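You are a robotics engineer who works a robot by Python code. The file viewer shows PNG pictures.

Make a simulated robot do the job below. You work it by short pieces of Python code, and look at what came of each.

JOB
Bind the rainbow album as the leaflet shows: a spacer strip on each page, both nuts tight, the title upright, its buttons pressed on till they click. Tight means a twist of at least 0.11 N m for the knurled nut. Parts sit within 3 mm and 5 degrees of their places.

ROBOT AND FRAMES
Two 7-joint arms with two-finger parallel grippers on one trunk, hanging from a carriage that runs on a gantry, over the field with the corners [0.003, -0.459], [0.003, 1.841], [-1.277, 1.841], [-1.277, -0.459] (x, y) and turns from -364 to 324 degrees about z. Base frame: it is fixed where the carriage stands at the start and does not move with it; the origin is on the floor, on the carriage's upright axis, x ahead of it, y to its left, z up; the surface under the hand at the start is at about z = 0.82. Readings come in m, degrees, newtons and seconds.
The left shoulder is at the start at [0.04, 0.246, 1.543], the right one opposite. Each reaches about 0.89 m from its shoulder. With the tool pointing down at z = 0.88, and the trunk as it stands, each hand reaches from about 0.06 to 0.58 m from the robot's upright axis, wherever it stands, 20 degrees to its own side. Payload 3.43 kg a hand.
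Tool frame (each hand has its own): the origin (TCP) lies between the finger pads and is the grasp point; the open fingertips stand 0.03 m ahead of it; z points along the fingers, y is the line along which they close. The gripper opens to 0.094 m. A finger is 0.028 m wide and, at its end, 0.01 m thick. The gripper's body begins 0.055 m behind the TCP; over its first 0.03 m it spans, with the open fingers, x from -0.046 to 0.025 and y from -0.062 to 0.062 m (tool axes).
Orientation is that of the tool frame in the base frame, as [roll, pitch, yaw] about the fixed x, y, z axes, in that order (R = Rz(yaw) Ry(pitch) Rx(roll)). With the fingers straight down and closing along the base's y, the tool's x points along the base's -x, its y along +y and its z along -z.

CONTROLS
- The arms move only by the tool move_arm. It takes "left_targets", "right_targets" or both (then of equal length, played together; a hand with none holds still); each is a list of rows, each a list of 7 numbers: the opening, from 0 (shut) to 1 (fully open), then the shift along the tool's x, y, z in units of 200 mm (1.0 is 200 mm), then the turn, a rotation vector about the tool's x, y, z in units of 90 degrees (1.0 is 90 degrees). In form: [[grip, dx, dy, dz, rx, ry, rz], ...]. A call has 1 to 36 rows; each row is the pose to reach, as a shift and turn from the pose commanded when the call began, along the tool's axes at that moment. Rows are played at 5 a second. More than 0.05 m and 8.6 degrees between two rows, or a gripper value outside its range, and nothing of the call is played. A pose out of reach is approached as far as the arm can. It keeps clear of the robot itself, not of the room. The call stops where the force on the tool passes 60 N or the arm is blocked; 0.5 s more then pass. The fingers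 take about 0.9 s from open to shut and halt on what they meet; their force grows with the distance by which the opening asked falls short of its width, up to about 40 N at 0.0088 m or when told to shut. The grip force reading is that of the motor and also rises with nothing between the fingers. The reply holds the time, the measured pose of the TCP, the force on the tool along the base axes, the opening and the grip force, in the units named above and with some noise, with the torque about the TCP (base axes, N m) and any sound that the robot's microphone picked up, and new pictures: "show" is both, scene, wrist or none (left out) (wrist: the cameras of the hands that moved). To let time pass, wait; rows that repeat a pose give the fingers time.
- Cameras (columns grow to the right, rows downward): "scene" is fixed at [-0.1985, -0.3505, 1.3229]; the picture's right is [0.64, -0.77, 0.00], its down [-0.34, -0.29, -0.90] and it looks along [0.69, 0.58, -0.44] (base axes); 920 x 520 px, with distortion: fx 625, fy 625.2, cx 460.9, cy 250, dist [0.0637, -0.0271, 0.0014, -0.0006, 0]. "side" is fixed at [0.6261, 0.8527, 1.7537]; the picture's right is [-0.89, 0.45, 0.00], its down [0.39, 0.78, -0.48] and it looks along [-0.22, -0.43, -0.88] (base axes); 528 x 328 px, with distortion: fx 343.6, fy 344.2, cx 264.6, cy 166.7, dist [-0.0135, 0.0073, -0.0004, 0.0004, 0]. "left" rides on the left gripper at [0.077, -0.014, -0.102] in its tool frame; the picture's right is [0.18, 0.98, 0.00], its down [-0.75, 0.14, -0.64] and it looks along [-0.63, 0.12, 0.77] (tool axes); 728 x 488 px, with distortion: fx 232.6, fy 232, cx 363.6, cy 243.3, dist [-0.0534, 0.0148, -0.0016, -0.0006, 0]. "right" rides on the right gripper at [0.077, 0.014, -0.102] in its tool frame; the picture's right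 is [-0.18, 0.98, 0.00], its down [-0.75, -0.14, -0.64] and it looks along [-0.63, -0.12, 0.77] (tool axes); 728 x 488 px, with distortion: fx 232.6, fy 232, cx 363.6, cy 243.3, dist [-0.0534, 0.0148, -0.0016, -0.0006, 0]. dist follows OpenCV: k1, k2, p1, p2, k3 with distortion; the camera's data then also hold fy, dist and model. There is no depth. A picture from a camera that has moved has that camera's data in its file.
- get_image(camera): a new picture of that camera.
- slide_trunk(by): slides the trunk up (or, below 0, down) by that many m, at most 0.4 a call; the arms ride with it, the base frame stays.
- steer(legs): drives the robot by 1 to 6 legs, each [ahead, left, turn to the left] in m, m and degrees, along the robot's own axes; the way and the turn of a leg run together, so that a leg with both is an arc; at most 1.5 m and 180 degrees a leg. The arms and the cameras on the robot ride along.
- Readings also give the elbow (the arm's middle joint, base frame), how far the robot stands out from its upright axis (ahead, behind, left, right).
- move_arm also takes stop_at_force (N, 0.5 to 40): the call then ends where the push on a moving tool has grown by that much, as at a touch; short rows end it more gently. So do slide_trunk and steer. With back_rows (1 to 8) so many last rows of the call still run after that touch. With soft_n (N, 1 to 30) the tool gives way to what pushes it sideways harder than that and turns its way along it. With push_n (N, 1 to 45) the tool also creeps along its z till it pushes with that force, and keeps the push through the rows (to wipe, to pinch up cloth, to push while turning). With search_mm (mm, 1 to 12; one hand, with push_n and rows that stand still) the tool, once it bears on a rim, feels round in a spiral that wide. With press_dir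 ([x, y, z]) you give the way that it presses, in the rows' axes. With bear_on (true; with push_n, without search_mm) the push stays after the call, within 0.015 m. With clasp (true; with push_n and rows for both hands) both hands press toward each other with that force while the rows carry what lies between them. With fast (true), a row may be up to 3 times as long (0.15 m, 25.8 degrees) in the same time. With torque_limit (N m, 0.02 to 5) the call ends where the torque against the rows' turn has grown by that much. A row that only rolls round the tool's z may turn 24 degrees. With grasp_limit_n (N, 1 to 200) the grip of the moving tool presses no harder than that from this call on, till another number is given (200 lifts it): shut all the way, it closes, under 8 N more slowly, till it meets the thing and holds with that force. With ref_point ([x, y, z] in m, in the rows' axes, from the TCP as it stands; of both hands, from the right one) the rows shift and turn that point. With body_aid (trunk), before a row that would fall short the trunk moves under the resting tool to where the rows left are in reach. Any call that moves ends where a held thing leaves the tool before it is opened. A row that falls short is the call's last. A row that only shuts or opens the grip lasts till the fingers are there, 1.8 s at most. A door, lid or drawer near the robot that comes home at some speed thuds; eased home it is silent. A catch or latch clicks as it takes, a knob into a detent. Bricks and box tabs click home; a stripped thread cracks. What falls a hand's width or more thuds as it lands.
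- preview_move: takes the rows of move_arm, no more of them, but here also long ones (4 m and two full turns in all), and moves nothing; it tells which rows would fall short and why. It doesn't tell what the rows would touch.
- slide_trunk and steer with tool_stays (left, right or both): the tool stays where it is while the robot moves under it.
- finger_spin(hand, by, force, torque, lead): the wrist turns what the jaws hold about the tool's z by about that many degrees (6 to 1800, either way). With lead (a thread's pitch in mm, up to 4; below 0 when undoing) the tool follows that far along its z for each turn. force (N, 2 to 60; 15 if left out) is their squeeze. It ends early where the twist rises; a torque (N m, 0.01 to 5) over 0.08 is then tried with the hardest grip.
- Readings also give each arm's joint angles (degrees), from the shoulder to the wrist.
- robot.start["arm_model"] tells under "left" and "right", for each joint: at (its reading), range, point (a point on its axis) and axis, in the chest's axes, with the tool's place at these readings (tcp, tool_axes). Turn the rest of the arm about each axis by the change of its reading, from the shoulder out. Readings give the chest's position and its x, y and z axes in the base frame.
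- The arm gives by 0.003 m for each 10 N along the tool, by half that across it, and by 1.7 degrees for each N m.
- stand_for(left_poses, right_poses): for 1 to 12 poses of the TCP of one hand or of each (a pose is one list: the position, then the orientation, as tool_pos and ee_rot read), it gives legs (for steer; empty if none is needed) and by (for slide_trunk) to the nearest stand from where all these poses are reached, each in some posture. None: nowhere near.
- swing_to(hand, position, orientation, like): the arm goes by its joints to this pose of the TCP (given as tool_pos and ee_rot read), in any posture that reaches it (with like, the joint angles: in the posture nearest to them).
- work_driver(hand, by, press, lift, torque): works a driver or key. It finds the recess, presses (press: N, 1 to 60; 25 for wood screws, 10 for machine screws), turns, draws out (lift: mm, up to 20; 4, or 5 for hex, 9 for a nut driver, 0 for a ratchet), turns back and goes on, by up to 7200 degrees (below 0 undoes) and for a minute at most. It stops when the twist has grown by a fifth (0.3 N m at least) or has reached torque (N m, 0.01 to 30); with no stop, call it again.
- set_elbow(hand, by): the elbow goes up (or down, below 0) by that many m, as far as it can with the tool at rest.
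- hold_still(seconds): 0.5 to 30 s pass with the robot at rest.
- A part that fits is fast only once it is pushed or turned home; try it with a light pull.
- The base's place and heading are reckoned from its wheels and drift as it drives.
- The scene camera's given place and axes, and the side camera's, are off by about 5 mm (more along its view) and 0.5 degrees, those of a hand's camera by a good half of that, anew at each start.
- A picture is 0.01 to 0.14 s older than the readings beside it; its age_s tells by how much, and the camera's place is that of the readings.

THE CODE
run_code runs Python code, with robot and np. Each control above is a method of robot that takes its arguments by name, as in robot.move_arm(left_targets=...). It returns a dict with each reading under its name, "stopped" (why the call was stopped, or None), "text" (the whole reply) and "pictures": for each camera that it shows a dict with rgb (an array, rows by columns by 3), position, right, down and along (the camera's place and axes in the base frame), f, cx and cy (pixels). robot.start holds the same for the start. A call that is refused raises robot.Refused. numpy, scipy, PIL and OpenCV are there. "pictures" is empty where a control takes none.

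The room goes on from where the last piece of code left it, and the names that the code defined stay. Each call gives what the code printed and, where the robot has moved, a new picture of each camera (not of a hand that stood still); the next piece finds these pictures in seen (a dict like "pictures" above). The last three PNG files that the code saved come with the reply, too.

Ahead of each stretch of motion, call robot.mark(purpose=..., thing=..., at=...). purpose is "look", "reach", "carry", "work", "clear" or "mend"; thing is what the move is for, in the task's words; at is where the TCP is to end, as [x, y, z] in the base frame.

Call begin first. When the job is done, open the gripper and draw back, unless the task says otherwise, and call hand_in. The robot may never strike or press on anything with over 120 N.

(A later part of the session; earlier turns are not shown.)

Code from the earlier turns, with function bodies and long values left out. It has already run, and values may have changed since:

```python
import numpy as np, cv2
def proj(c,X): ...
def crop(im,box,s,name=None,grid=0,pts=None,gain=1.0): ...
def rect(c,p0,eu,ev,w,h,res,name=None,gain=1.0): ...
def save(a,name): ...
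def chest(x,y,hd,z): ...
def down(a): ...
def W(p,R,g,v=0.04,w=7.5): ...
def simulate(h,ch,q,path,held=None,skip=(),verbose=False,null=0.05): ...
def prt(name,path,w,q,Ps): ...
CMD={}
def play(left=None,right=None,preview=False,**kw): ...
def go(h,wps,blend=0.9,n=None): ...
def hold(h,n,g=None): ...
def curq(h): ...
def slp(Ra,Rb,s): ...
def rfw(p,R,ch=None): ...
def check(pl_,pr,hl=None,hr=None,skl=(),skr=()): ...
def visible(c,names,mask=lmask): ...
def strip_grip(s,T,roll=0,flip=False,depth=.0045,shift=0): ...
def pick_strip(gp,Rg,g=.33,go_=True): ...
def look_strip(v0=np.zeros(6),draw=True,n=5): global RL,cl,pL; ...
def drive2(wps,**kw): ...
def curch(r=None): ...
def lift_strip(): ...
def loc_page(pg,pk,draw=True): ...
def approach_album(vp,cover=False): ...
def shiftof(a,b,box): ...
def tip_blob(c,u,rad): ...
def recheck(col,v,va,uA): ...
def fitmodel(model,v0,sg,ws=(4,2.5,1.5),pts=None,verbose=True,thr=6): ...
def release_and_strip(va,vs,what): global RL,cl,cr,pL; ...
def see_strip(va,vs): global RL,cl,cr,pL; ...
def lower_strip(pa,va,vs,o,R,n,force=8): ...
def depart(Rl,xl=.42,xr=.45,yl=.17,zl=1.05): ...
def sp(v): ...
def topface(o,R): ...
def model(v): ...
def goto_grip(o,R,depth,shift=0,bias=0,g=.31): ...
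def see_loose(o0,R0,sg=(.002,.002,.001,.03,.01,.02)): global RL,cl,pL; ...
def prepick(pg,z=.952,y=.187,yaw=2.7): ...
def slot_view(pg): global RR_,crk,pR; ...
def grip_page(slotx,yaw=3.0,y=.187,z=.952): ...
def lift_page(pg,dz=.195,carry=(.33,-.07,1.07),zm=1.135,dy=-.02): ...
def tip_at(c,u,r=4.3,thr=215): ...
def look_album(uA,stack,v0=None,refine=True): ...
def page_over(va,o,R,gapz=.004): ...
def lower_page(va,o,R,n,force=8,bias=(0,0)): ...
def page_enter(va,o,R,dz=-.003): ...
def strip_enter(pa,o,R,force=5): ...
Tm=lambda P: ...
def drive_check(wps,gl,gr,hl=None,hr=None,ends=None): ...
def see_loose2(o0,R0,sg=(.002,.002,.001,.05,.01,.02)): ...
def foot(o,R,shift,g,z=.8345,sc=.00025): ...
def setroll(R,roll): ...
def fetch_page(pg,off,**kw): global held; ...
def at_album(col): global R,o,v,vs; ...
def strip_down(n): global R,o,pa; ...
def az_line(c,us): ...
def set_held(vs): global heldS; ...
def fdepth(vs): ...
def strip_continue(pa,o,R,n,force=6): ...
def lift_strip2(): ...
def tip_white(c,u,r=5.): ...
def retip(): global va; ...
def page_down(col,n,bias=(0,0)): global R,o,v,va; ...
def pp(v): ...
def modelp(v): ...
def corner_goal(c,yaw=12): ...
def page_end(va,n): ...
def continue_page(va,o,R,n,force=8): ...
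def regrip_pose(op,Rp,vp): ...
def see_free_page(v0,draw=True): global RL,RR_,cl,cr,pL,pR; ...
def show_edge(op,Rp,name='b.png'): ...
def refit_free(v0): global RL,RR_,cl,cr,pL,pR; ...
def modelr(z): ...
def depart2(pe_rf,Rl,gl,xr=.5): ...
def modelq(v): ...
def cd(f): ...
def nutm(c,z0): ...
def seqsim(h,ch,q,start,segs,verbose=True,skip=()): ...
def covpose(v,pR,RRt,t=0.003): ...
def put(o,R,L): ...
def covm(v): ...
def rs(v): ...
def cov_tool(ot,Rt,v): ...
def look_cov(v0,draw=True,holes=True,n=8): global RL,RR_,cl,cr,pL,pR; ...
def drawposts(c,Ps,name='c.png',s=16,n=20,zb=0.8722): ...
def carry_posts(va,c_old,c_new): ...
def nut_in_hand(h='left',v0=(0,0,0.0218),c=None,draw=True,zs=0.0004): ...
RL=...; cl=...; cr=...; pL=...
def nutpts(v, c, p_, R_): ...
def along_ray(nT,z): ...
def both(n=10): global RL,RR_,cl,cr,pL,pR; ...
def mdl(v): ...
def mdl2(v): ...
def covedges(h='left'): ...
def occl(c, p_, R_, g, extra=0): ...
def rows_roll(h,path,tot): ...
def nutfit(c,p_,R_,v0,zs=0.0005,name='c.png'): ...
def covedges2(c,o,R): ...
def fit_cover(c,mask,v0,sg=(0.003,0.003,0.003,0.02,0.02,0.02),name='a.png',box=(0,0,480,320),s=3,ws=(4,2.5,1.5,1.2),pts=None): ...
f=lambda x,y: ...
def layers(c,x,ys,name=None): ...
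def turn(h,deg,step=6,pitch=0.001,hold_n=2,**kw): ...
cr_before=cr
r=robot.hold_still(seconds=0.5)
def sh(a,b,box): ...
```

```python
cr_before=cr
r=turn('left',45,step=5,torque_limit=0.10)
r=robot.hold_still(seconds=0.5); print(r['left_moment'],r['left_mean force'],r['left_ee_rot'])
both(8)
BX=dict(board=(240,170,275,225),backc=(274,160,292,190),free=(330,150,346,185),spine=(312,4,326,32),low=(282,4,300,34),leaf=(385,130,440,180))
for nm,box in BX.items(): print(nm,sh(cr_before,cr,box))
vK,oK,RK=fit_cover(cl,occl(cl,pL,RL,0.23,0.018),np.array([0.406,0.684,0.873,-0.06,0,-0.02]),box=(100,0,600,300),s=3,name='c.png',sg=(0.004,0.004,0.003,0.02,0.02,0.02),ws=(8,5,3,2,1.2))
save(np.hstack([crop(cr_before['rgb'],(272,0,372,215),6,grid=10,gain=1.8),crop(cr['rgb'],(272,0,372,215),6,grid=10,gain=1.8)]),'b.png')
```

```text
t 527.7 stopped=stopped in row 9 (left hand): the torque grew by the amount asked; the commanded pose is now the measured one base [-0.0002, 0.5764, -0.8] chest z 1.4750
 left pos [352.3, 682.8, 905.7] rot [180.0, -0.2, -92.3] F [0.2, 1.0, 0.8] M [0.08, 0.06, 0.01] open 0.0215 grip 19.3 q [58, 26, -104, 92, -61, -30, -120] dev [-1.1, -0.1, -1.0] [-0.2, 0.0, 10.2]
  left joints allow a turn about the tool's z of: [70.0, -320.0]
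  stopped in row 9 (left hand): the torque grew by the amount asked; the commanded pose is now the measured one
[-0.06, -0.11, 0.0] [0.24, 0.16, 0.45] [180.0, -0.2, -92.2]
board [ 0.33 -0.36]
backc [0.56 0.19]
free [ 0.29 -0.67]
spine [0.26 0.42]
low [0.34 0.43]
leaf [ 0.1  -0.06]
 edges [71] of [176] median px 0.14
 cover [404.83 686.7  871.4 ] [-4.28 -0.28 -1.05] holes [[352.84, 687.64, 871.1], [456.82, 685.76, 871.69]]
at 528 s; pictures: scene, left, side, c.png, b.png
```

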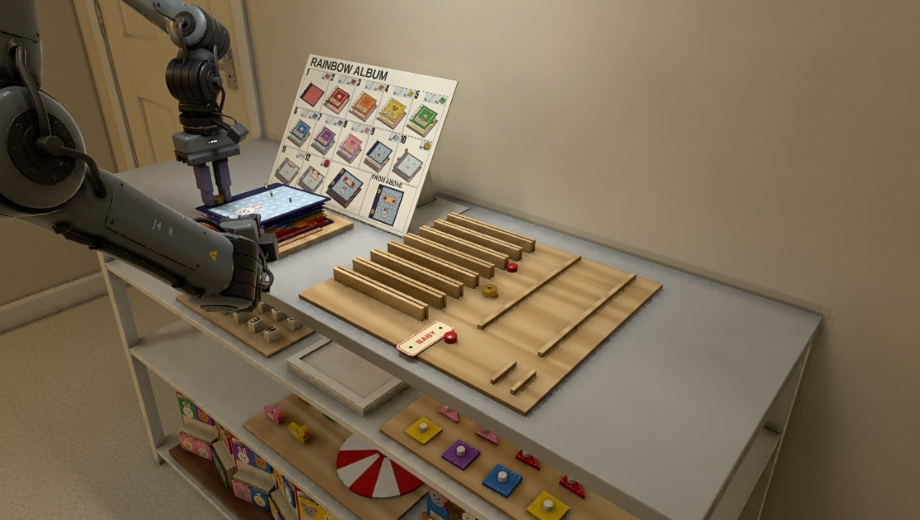

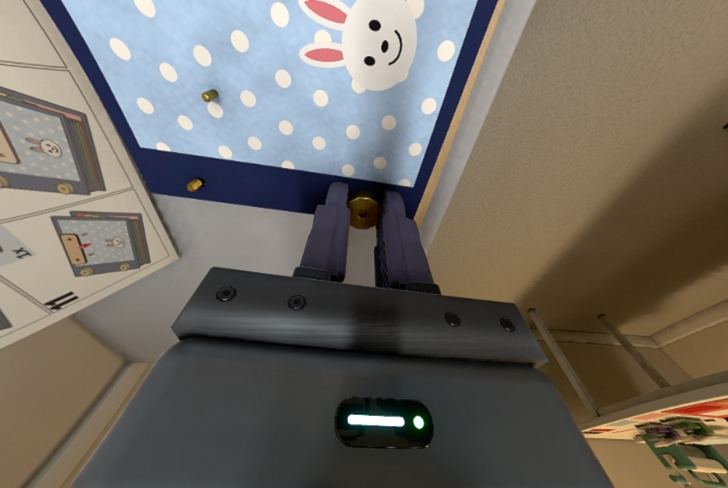

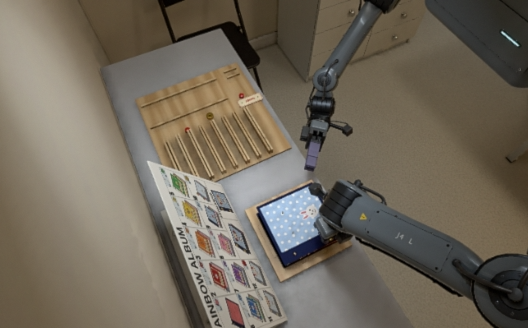

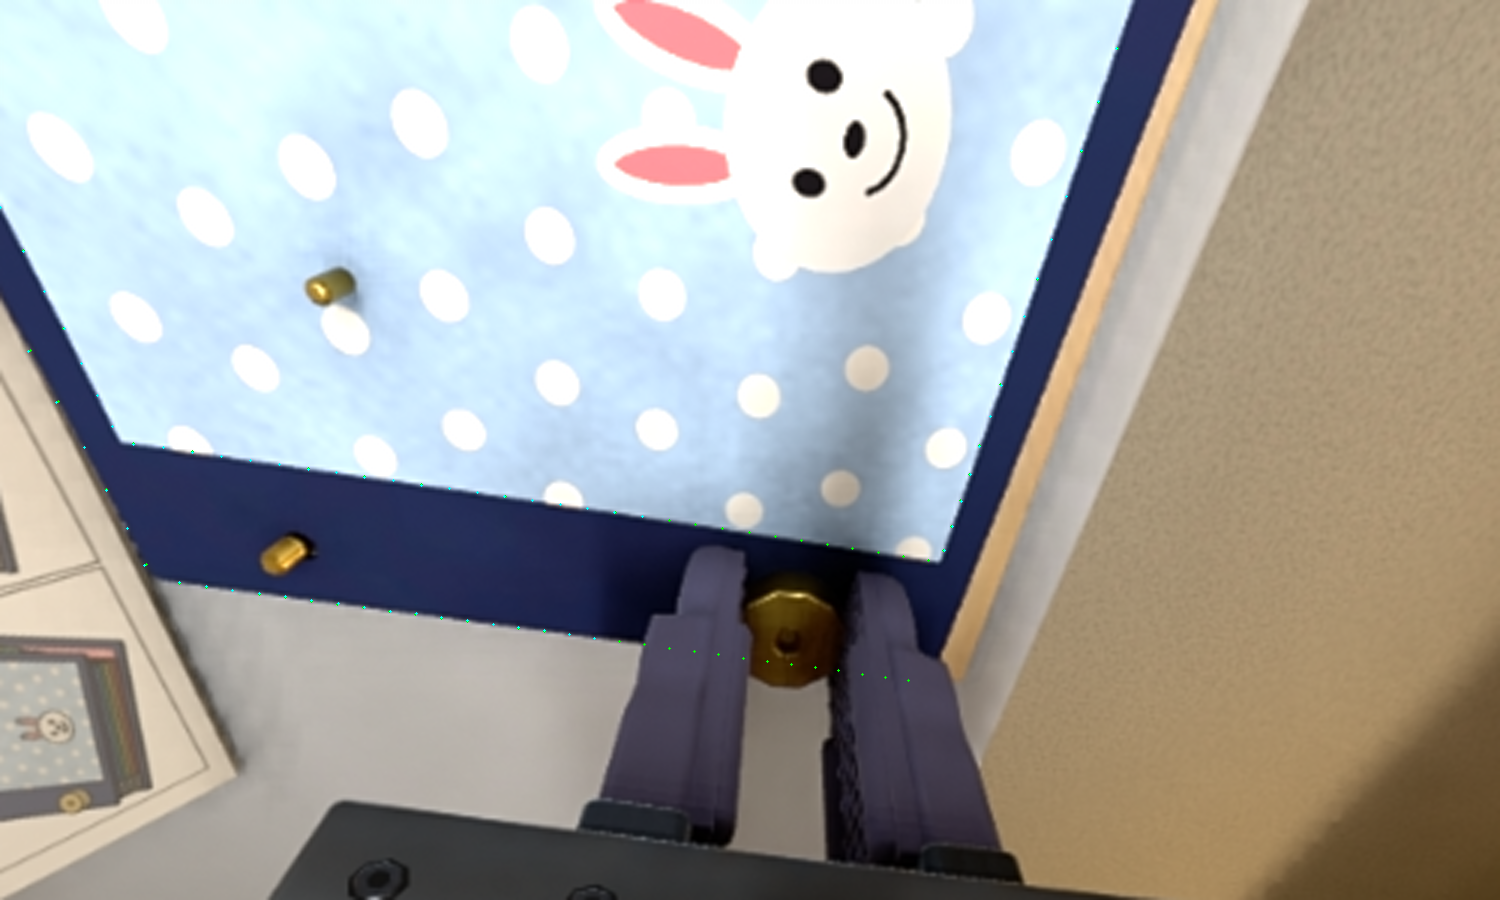

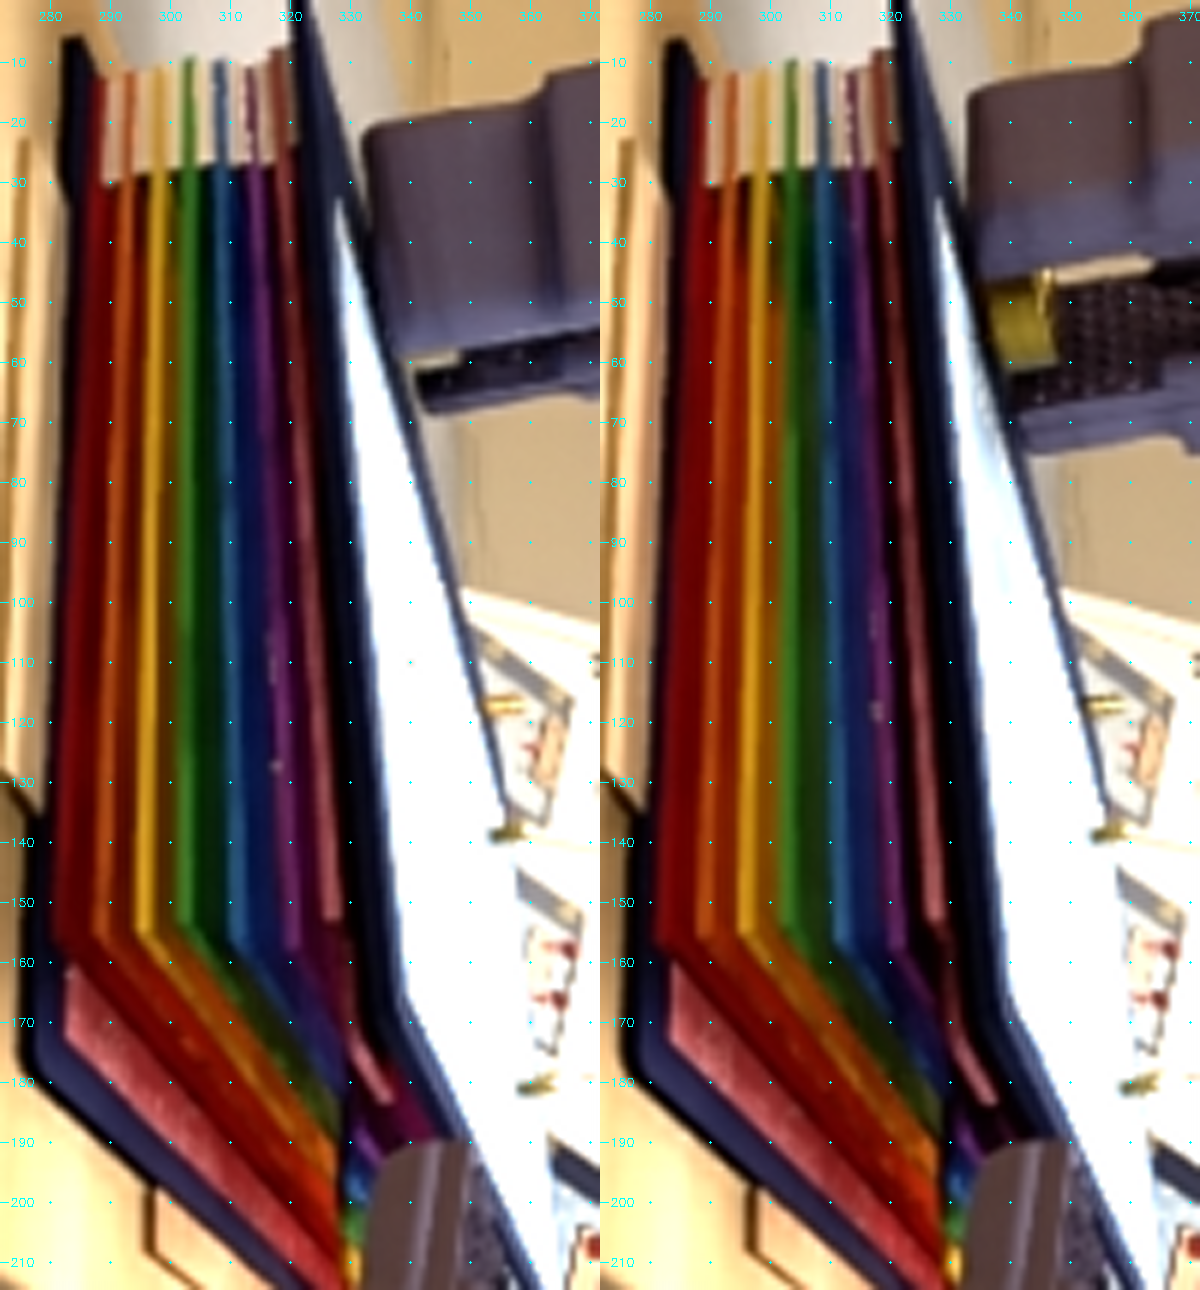

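```python
CMD['left']['R']=down(-92.25)
cr_before=cr
r=turn('left',30,step=2,torque_limit=0.22)
print(r['text'][:200]); print([k for k in r if 'sound' in k])
both(8)
for nm,box in BX.items(): print(nm,sh(cr_before,cr,box))
```

```text
t 530.8 stopped=stopped in row 7 (left hand): the torque grew by the amount asked; the commanded pose is now the measured one base [-0.0003, 0.5764, -0.9] chest z 1.4750
 left pos [351.9, 683.2, 906.1] rot [180.0, -0.1, -102.5] F [-0.3, -0.7, -0.1] M [-0.04, 0.01, -0.08] open 0.0215 grip 18.8 q [59, 26, -106, 92, -60, -29, -129] dev [-1.5, 0.3, -0.5] [-0.1, 0.0, 19.7]
  left joints allow a turn about the tool's z of: [60.0, -330.0]
  stopped in row 7 (left hand): the torque grew by the amount asked; the commanded pose is now the measured one
time_s: 530.8
left_tool_pos: [0.3519, 0.6832, 0.9061]
left_ee_rot: [180.0, -0.1, -102.5]
left_ft_force: [-0.3, -0.7, -0.1]
left_moment: [-0.04, 0.01, -0.08]
left_opening: 0.0215
left_grasp_force: 18.8
[]
board [ 0.06 -0.18]
backc [0.7  1.12]
free [0.31 0.52]
spine [-0.07  0.49]
low [-0.02  0.53]
leaf [-0.02 -0.07]
at 531 s; pictures: scene, left, side
```

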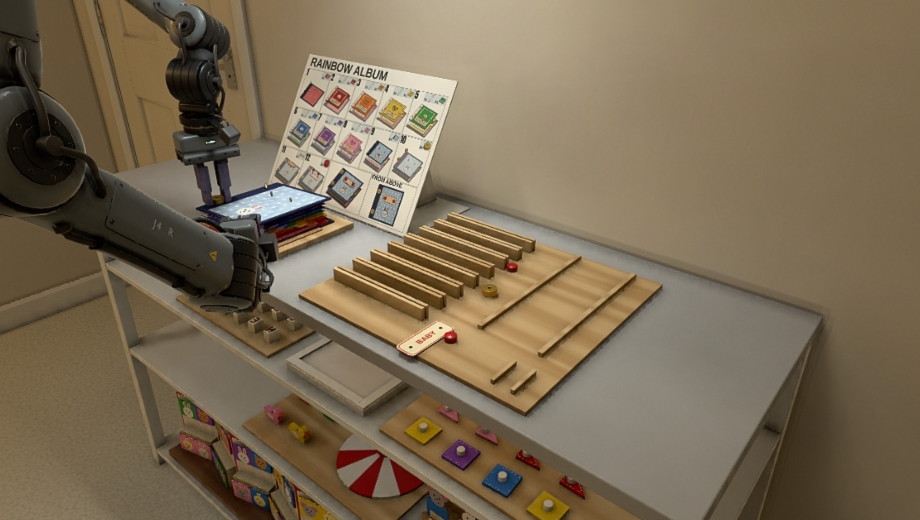

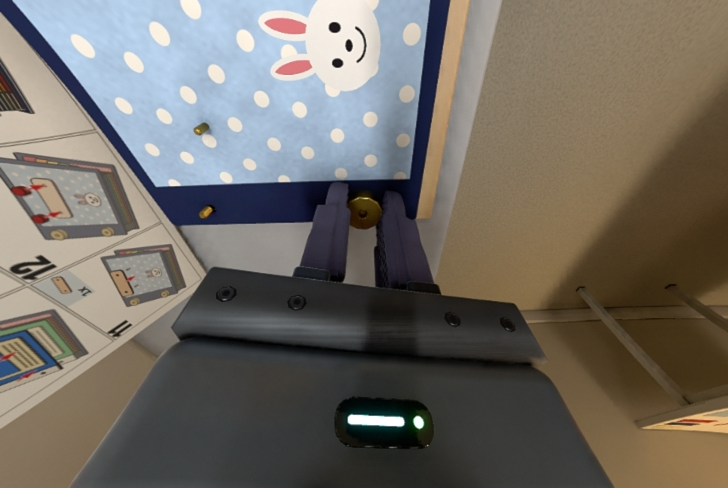

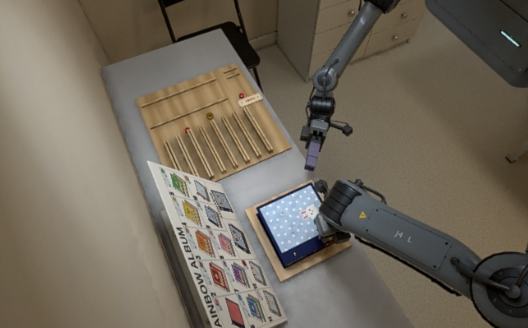

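```python
CMD['left']['R']=down(-102.5); CMD['left']['p']=np.array([0.3522,0.6831,0.906])
def azpath(p0,az0,wps,g,step=21,v=0.035):
    # wps: list of (p,az); straight pieces with pure rolls, corners smoothed
    out=[]; p=np.array(p0,float); a=az0
    for w in wps:
        q,b=np.array(w[0],float),w[1]; vv=w[2] if len(w)>2 else v
        n=int(max(np.ceil(np.linalg.norm(q-p)/vv),np.ceil(abs(b-a)/step),1))
        out+=[(p+(q-p)*k/n,a+(b-a)*k/n) for k in range(1,n+1)]; p,a=q,b
    return out
ch0=curch()
pr=go('right',[W([0.29,0.44,0.97],slp(CMD['right']['R'],down(180),0.35),0.3),W([0.33,0.41,1.02],down(180),0.45)])
q,w,Ps=simulate('right',ch0,curq('right'),pr,null=0.07); prt('right',pr,w,q,Ps); qR2=q
pl0=go('left',[W([0.3522,0.6831,0.94],down(-102.5),0.4,v=0.02),W([0.39,0.72,1.0],down(-10),0.4,w=21),W([0.42,0.75,1.02],down(90),0.4,w=21)])
q,w,Ps=simulate('left',ch0,curq('left'),pl0,null=0.07); prt('left',pl0,w,q,Ps); qL2=q
for (sy,hd) in ((0.16,0),(0.12,0),(0.2,-10)):
    ch=chest(-0.002,sy,hd,1.475); print('tray stand',sy,hd)
    qr,_=seqsim('right',ch,qR2,W(*rfw((0.33,-0.17,1.02),down(180),ch),0),[('title',[W([0.315,0.14,0.95],down(180),.4),W([0.315,0.14,0.857],down(180),.4)]),('carry',[W([0.315,0.14,0.95],down(180),.4),W(*rfw((0.38,-0.17,1.0),down(90),ch),0)])])
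    ql,_=seqsim('left',ch,qL2,W(*rfw((0.42,0.17,1.02),down(90),ch),0),[('nut2',[W([0.479,0.144,0.95],down(90),.4),W([0.479,0.144,0.86],down(90),.4)]),('carry',[W([0.479,0.144,0.95],down(90),.4),W(*rfw((0.44,0.12,1.0),down(180),ch),0)])])
for (sy,hd) in ((0.58,0),(0.62,0),(0.62,8)):
    ch=chest(-0.002,sy,hd,1.475); print('album stand',sy,hd)
    seqsim('right',ch,qr,W(*rfw((0.38,-0.17,1.0),down(90),ch),0),[('title',[W([0.436,0.615,0.97],down(90),.4),W([0.436,0.615,0.905],down(90),.4)])])
    seqsim('left',ch,ql,W(*rfw((0.44,0.12,1.0),down(180),ch),0),[('postB',[W([0.457,0.683,0.91],down(180),0)]),('spin',[W([0.457,0.683,0.91],down(180-k*60),0) for k in (1,2,3,4,5)])])
```

```text
right    15 err -1@12 lim 0@11 arm 98table@0 body 50table@0 fin 57album@0 [58, 40, -89, 115, -82, -30, 161] [0.27 0.13 1.33]
left     13 err 0@0 lim 10@6 arm 213album@0 body 133album@0 fin 48album@0 [70, 37, -98, 101, -73, -19, 63] [0.32 1.   1.37]
tray stand 0.16 0
    title 0 3 144 [47, 12, -100, 78, -60, -36, 150] [0.28, -0.12, 1.24]
    carry -123 0 166 [-7, -9, 1, 109, -35, -105, 122] [0.03, -0.04, 1.14]
    nut2 0 9 144 [56, -14, -110, 25, -56, -5, 43] [0.3, 0.3, 1.29]
    carry 0 11 166 [69, 26, -98, 90, -72, -19, 152] [0.33, 0.53, 1.36]
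tray stand 0.12 0
    title 0 1 144 [47, 5, -101, 72, -61, -35, 152] [0.28, -0.13, 1.24]
    carry -107 0 166 [-7, -8, -1, 110, -31, -105, 120] [0.03, -0.08, 1.14]
    nut2 0 13 144 [58, -4, -108, 39, -56, -9, 45] [0.32, 0.31, 1.29]
    carry 0 11 166 [69, 26, -98, 90, -72, -19, 152] [0.33, 0.49, 1.36]
tray stand 0.2 -10
    title 0 5 144 [49, 8, -103, 75, -60, -34, 142] [0.24, -0.11, 1.25]
    carry -171 0 166 [-6, -9, 2, 109, -37, -105, 123] [-0.0, 0.01, 1.14]
    nut2 0 13 144 [58, -3, -107, 39, -56, -10, 54] [0.35, 0.34, 1.29]
    carry 0 11 167 [69, 26, -98, 90, -72, -19, 152] [0.39, 0.51, 1.36]
album stand 0.58 0
    title 0 10 149 [15, -9, -33, 67, -9, -84, 133] [0.15, 0.4, 1.16]
    postB 0 14 132 [61, 18, -100, 70, -62, -19, 140] [0.33, 0.9, 1.31]
    spin 0 22 132 [74, 12, -124, 73, -50, -5, -146] [0.36, 0.87, 1.36]
album stand 0.62 0
    title 0 11 149 [12, -6, -29, 72, -12, -86, 132] [0.14, 0.42, 1.15]
    postB 0 14 132 [61, 12, -100, 65, -63, -19, 141] [0.33, 0.9, 1.3]
    spin 0 21 132 [73, 6, -124, 69, -51, -4, -144] [0.36, 0.88, 1.36]
album stand 0.62 8
    title 0 11 149 [7, -2, -23, 80, -14, -87, 135] [0.14, 0.42, 1.14]
    postB 0 13 132 [61, 0, -101, 54, -64, -17, 135] [0.3, 0.88, 1.3]
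    spin 0 19 132 [71, -4, -125, 59, -52, 0, -149] [0.32, 0.86, 1.35]
at 531 s; pictures: none, as the robot has not moved
```

```python
R0r=CMD['right']['R']
for azr,zc in ((270,1.02),(300,1.02)):
    pr=go('right',[W([0.295,0.45,0.97],slp(R0r,down(azr),0.2),0.3),W([0.36,0.41,zc],down(azr),0.45)])
    q,w,Ps=simulate('right',ch0,curq('right'),pr,null=0.07); prt('right',pr,w,q,Ps); qR2=q
    print(play(right=pr,preview=True))
    ch=chest(-0.002,0.13,0,1.475)
    qr,_=seqsim('right',ch,qR2,W(*rfw((0.36,-0.17,zc),down(azr),ch),0),[('title',[W([0.315,0.12,0.97],down(350),.4,w=15),W([0.315,0.14,0.857],down(360),.4)]),('carry',[W([0.315,0.14,0.95],down(360),.4),W(*rfw((0.40,-0.15,1.0),down(270),ch),0,w=15)])])
    ch=chest(-0.002,0.62,0,1.475)
    seqsim('right',ch,qr,W(*rfw((0.40,-0.15,1.0),down(270),ch),0),[('title',[W([0.436,0.60,0.97],down(270),.4),W([0.436,0.60,0.905],down(270),.4)])])
```

```text
right    22 err 0@0 lim 4@19 arm 91table@0 body 49table@0 fin 58album@0 [64, 39, -94, 110, -77, -26, 69] [0.29 0.14 1.35]
every row is in reach
    title 0 9 144 [58, 2, -117, 75, -54, -24, -17] [0.32, -0.1, 1.28]
    carry 0 14 165 [71, 33, -104, 101, -69, -20, 66] [0.32, -0.27, 1.37]
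    title 0 16 149 [64, 5, -109, 65, -60, -15, 60] [0.34, 0.37, 1.32]
right    24 err 0@0 lim 8@21 arm 88table@0 body 47table@0 fin 57album@0 [68, 38, -99, 111, -74, -24, 40] [0.3  0.14 1.36]
every row is in reach
    title 0 12 144 [57, 2, -116, 75, -55, -25, -18] [0.32, -0.1, 1.28]
    carry 0 14 165 [71, 33, -104, 101, -69, -20, 66] [0.32, -0.27, 1.37]
    title 0 16 149 [64, 5, -109, 65, -60, -15, 60] [0.34, 0.37, 1.32]
at 531 s; pictures: scene, side
```

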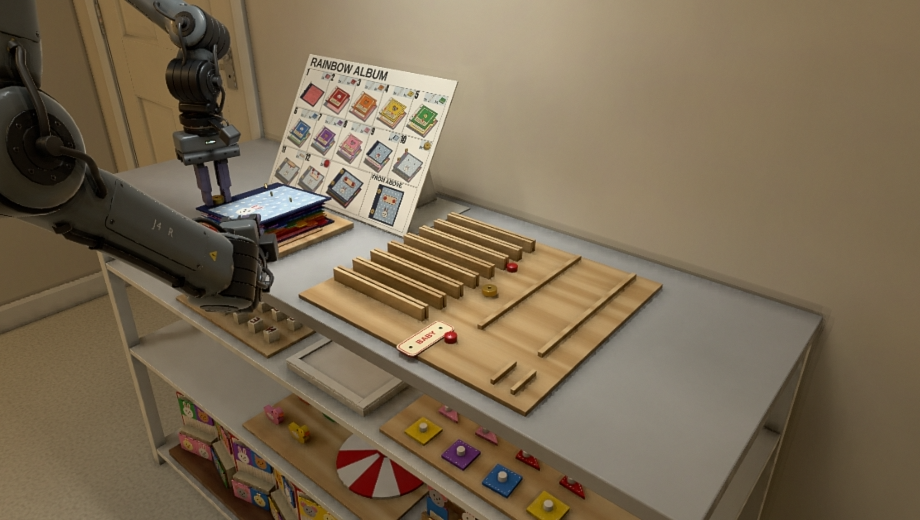

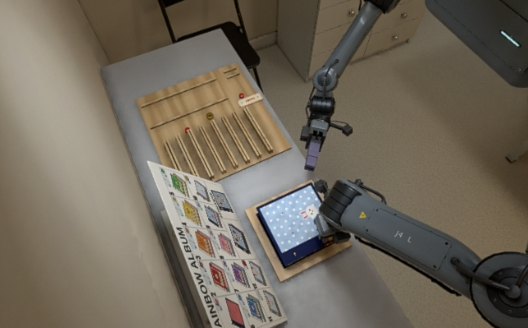

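```python
robot.mark(purpose='clear',thing='first knurled nut',at=[0.42,0.75,1.02])
r=play(left=hold('left',1,0.42))
pr=go('right',[W([0.295,0.45,0.97],slp(R0r,down(285),0.2),0.3),W([0.36,0.41,1.02],down(285),0.48)])
pl_=go('left',[W([0.3522,0.6831,0.94],down(-102.5),0.42,v=0.02),W([0.39,0.72,1.0],down(-15),0.42,w=8.2),W([0.42,0.75,1.02],down(65),0.42,w=8.2)])
print(len(pl_),len(pr))
if check(pl_,pr):
    r=play(pl_,pr)
    both(8)
    vK,oK,RK=fit_cover(cl,occl(cl,pL,RL,0.42),np.array([0.405,0.684,0.873,-0.06,0,-0.015]),box=(200,100,560,320),s=4,name='c.png',sg=(0.004,0.004,0.003,0.02,0.02,0.02),ws=(6,4,3,2,1.2))
```

```text
t 531.6 stopped=None base [-0.0002, 0.5764, -0.8] chest z 1.4750
 left pos [351.9, 683.3, 906.1] rot [180.0, -0.1, -102.5] F [0.2, 0.4, -0.5] M [-0.01, -0.01, 0.03] open 0.0396 grip 0.1 q [59, 26, -106, 92, -60, -29, -129] dev [-0.3, 0.2, 0.1] [-0.1, 0.0, 0.0]
  left_mean force: [0.12, -0.09, 0.06]
  right_mean force: [0.24, -0.06, -0.21]
  left joints allow a turn about the tool's z of: [60.0, -330.0]
25 23
left     25 err 0@0 lim 14@10 arm 213album@0 body 133album@0 fin 48album@0 [76, 36, -106, 102, -68, -16, 40] [0.33 1.   1.4 ]
right    23 err 0@0 lim 6@20 arm 89table@0 body 48table@0 fin 57album@0 [66, 38, -96, 110, -76, -25, 54] [0.29 0.14 1.36]
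gap 116 every row is in reach
t 536.9 stopped=None base [-0.0002, 0.5764, -0.8] chest z 1.4745
 left pos [421.4, 751.6, 1020.2] rot [179.9, 0.4, 65.1] F [0.6, -0.7, 0.8] M [0.0, 0.03, 0.01] open 0.0396 grip 0.0 q [70, 38, -98, 101, -73, -19, 37] dev [1.4, 1.6, 0.2] [-0.4, 0.1, 0.1]
 right pos [359.9, 411.8, 1020.1] rot [-179.8, -0.3, -75.2] F [-0.7, 0.1, 0.5] M [-0.01, 0.0, 0.03] open 0.0452 grip 0.0 q [61, 38, -89, 110, -81, -28, 54] dev [-0.1, 1.8, 0.1] [-0.2, -0.3, -0.2]
  left joints allow a turn about the tool's z of: [220.0, -140.0]
  right joints allow a turn about the tool's z of: [120.0, -230.0]
 edges [33] of [176] median px 0.07
 cover [401.8  683.51 871.93] [-3.17  0.17 -0.2 ] holes [[349.8, 683.7, 872.08], [453.8, 683.32, 871.78]]
at 537 s; pictures: scene, right, left, side, c.png
```

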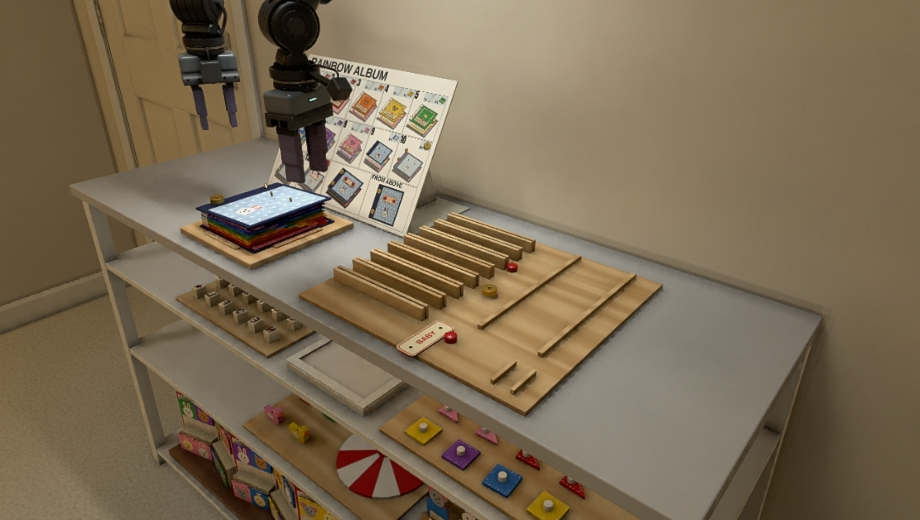

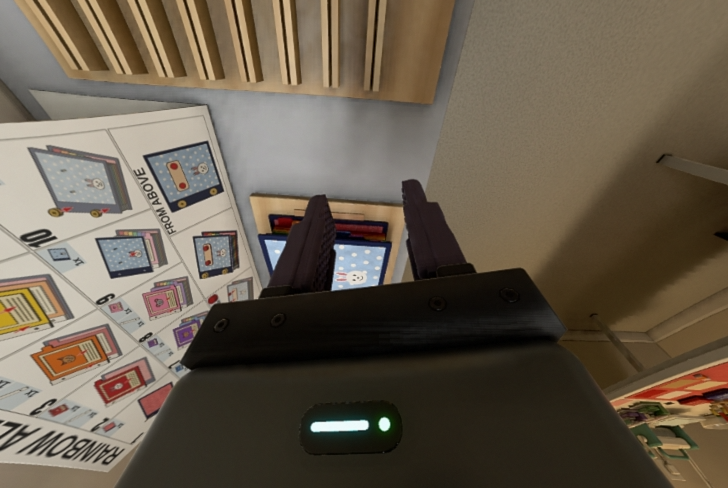

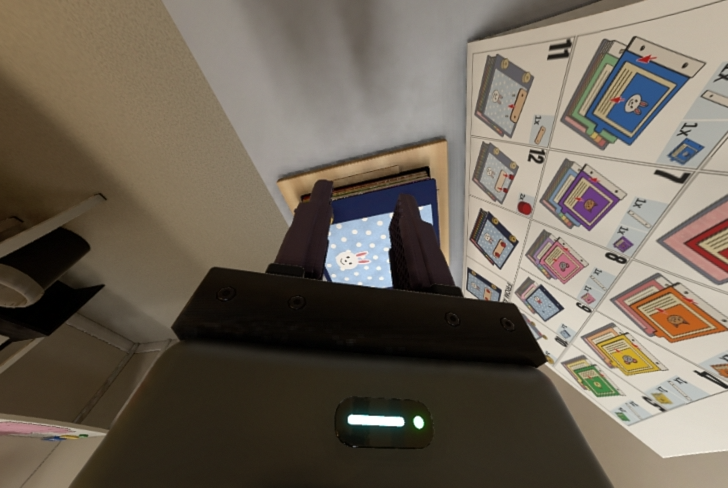

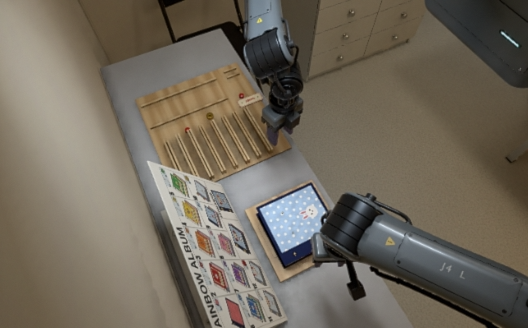

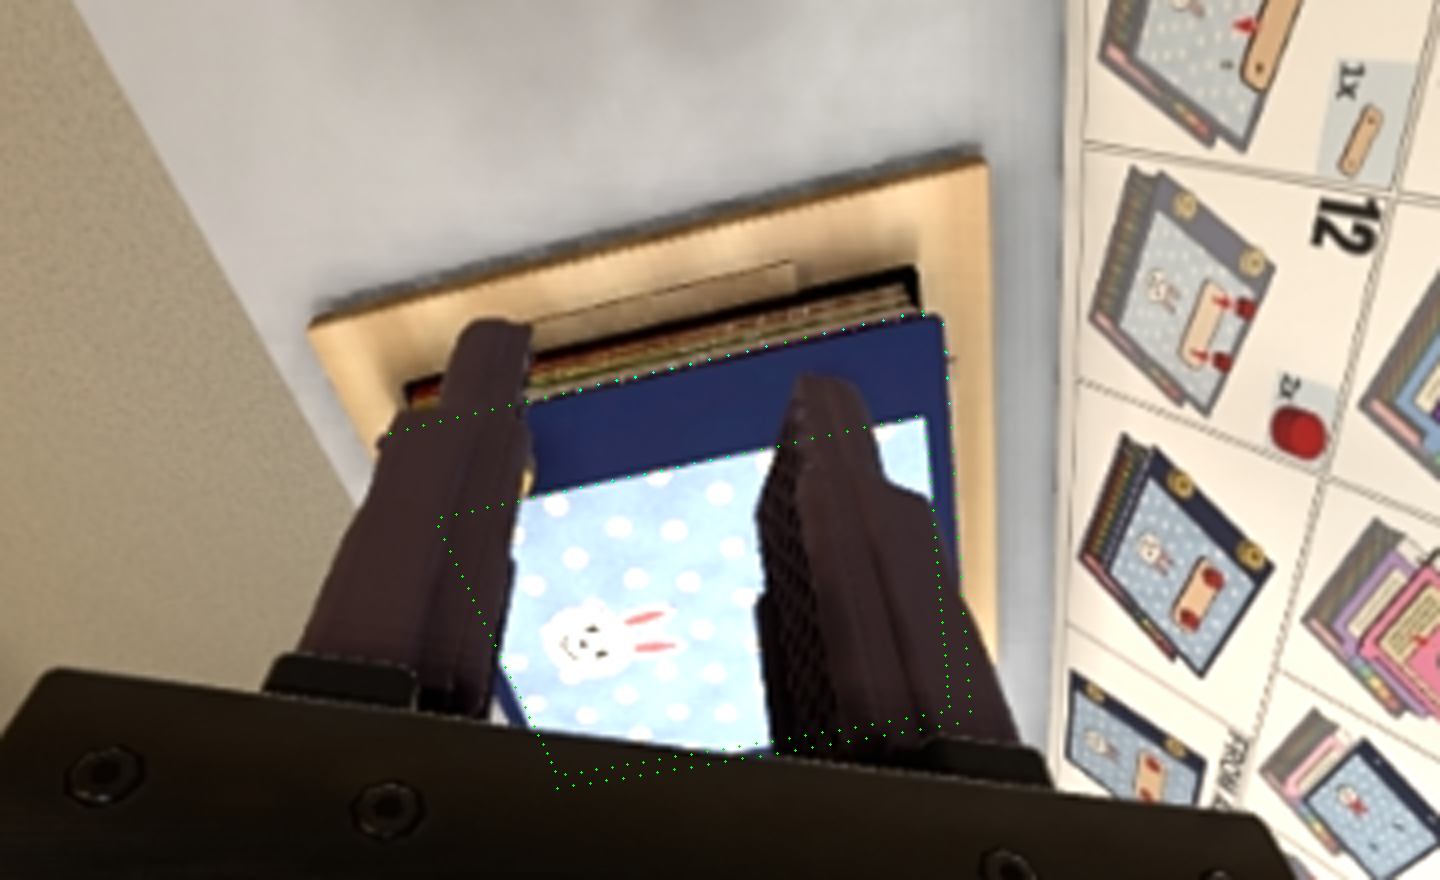

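```python
print(drive_check([(-0.002,0.13,0)],0.42,0.48))
robot.mark(purpose='reach',thing='second knurled nut',at=[0.479,0.144,0.86])
r=drive2([(-0.002,0.13,0)])
pl_=go('left',[W([0.479,0.155,0.97],down(88),0.42),W([0.479,0.144,0.895],down(90),0.42,v=0.025)],blend=0.7)
if check(pl_,None):
    r=play(left=pl_)
    both(10)
    save(cv2.resize(np.clip(cl['rgb'][60:330,180:560]*1.2,0,255).astype(np.uint8),None,fx=3.6,fy=3.6,interpolation=cv2.INTER_CUBIC),'a.png')
    print(proj(cl,[0.479,0.144,0.84]),pL)
```

```text
{'left': (138, 'slots'), 'right': (138, 'slots')}
t 539.9 stopped=None base [-0.0012, 0.1281, -0.4] chest z 1.4730
 left pos [415.9, 310.8, 1020.1] rot [180.0, 0.3, 65.7] F [0.3, -0.3, -0.3] M [-0.01, -0.01, 0.03] open 0.0396 grip 0.1 q [70, 38, -98, 101, -73, -19, 37] dev [0.0, 0.0, 0.4] [0.0, 0.0, 0.0]
 right pos [359.4, -32.9, 1020.2] rot [-179.9, -0.4, -74.4] F [0.3, -0.2, 0.1] M [0.01, 0.02, -0.03] open 0.0452 grip 0.1 q [61, 38, -89, 110, -81, -28, 54] dev [0.0, 0.0, 0.4] [0.0, 0.0, 0.0]
left     10 err 0@0 lim 12@0 arm 179slots@9 body 98slots@9 fin 16slots@9 [62, -1, -105, 48, -60, -12, 50] [0.33 0.34 1.3 ]
gap 77 every row is in reach
t 542.4 stopped=None base [-0.0013, 0.1278, -0.4] chest z 1.4730
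 left pos [480.0, 142.5, 894.5] rot [180.0, 0.3, 90.1] F [0.9, -0.6, -1.3] M [0.0, -0.03, 0.01] open 0.0396 grip 0.0 q [59, 0, -98, 47, -62, -17, 45] dev [1.0, -1.5, -0.5] [-0.3, -0.0, 0.1]
  left joints allow a turn about the tool's z of: [250.0, -230.0]
[[363.6964 183.7456]] [0.4795 0.1424 0.8934]
at 542 s; pictures: scene, right, left, side, a.png
```

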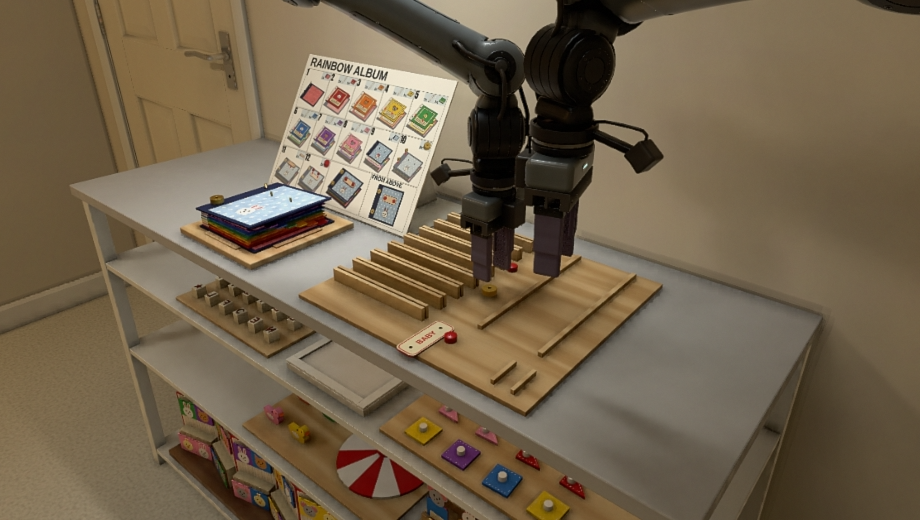

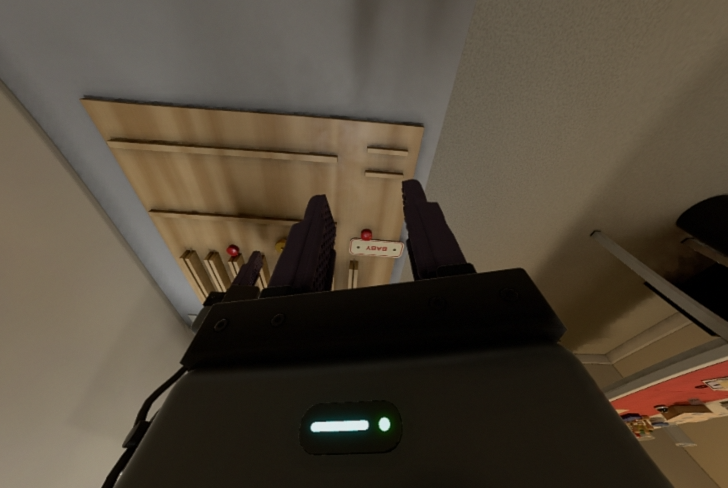

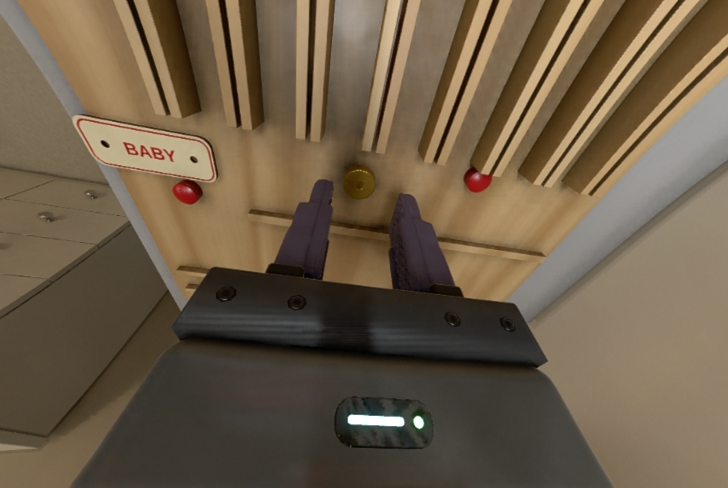

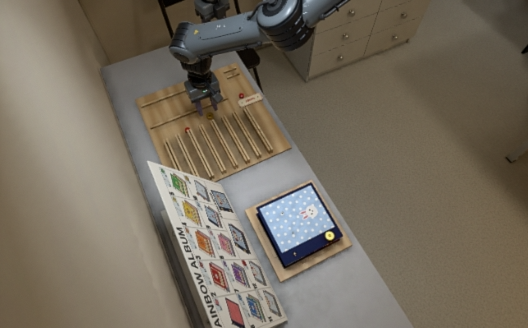

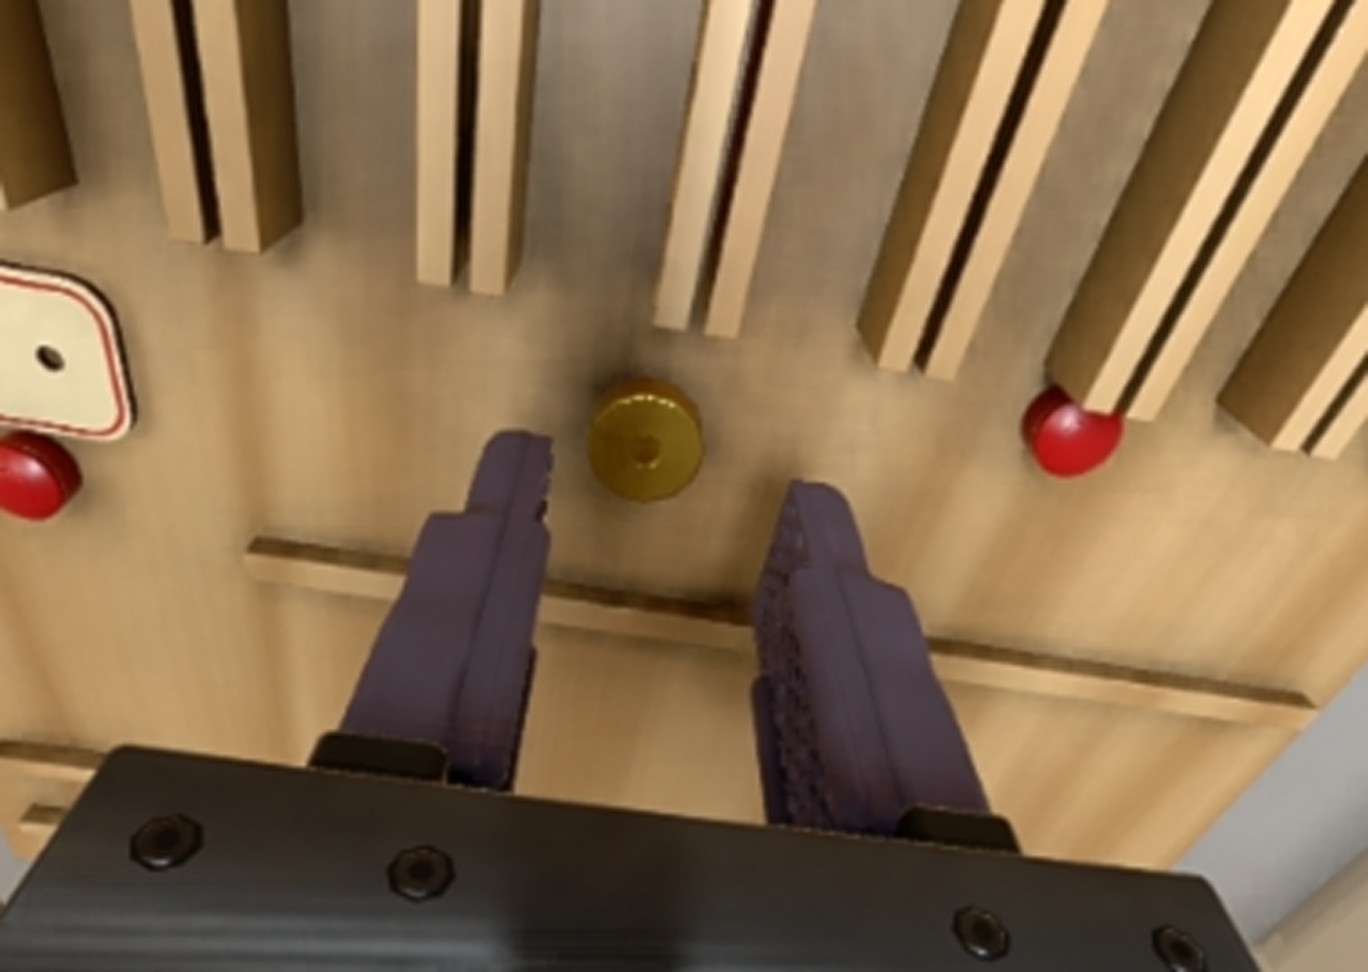

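```python
cT=cl; pT=pL.copy()
nv=nutfit(cl,pL,RL,[0.0005,-0.003,0.0545],zs=0.0007)
print(pL+RL@nv)
dz=(pL+RL@nv)[2]-0.840
im=rect(cl,[0.275,0.19,0.831+dz],[1,0,0],[0,-1,0],0.12,0.10,0.0001,gain=1.2)
for k in range(0,121,10):
    cv2.putText(im,str(275+k),(k*10-10,12),0,0.4,(0,255,255),1)
    for j in range(0,101,10): cv2.circle(im,(k*10,j*10),1,(0,255,255),-1)
for j in range(10,101,10): cv2.putText(im,str(190-j),(0,j*10+4),0,0.4,(0,255,255),1)
save(im,'a.png')
save(crop(cl['rgb'],(450,140,530,205),14,grid=5,gain=1.4),'b.png')
```

```text
edges [36] of [38] median px 0.20
 nut top centre in tool [-0.29 -3.74 54.75]
[0.4758 0.1418 0.8387]
at 542 s; pictures: c.png, a.png, b.png
```

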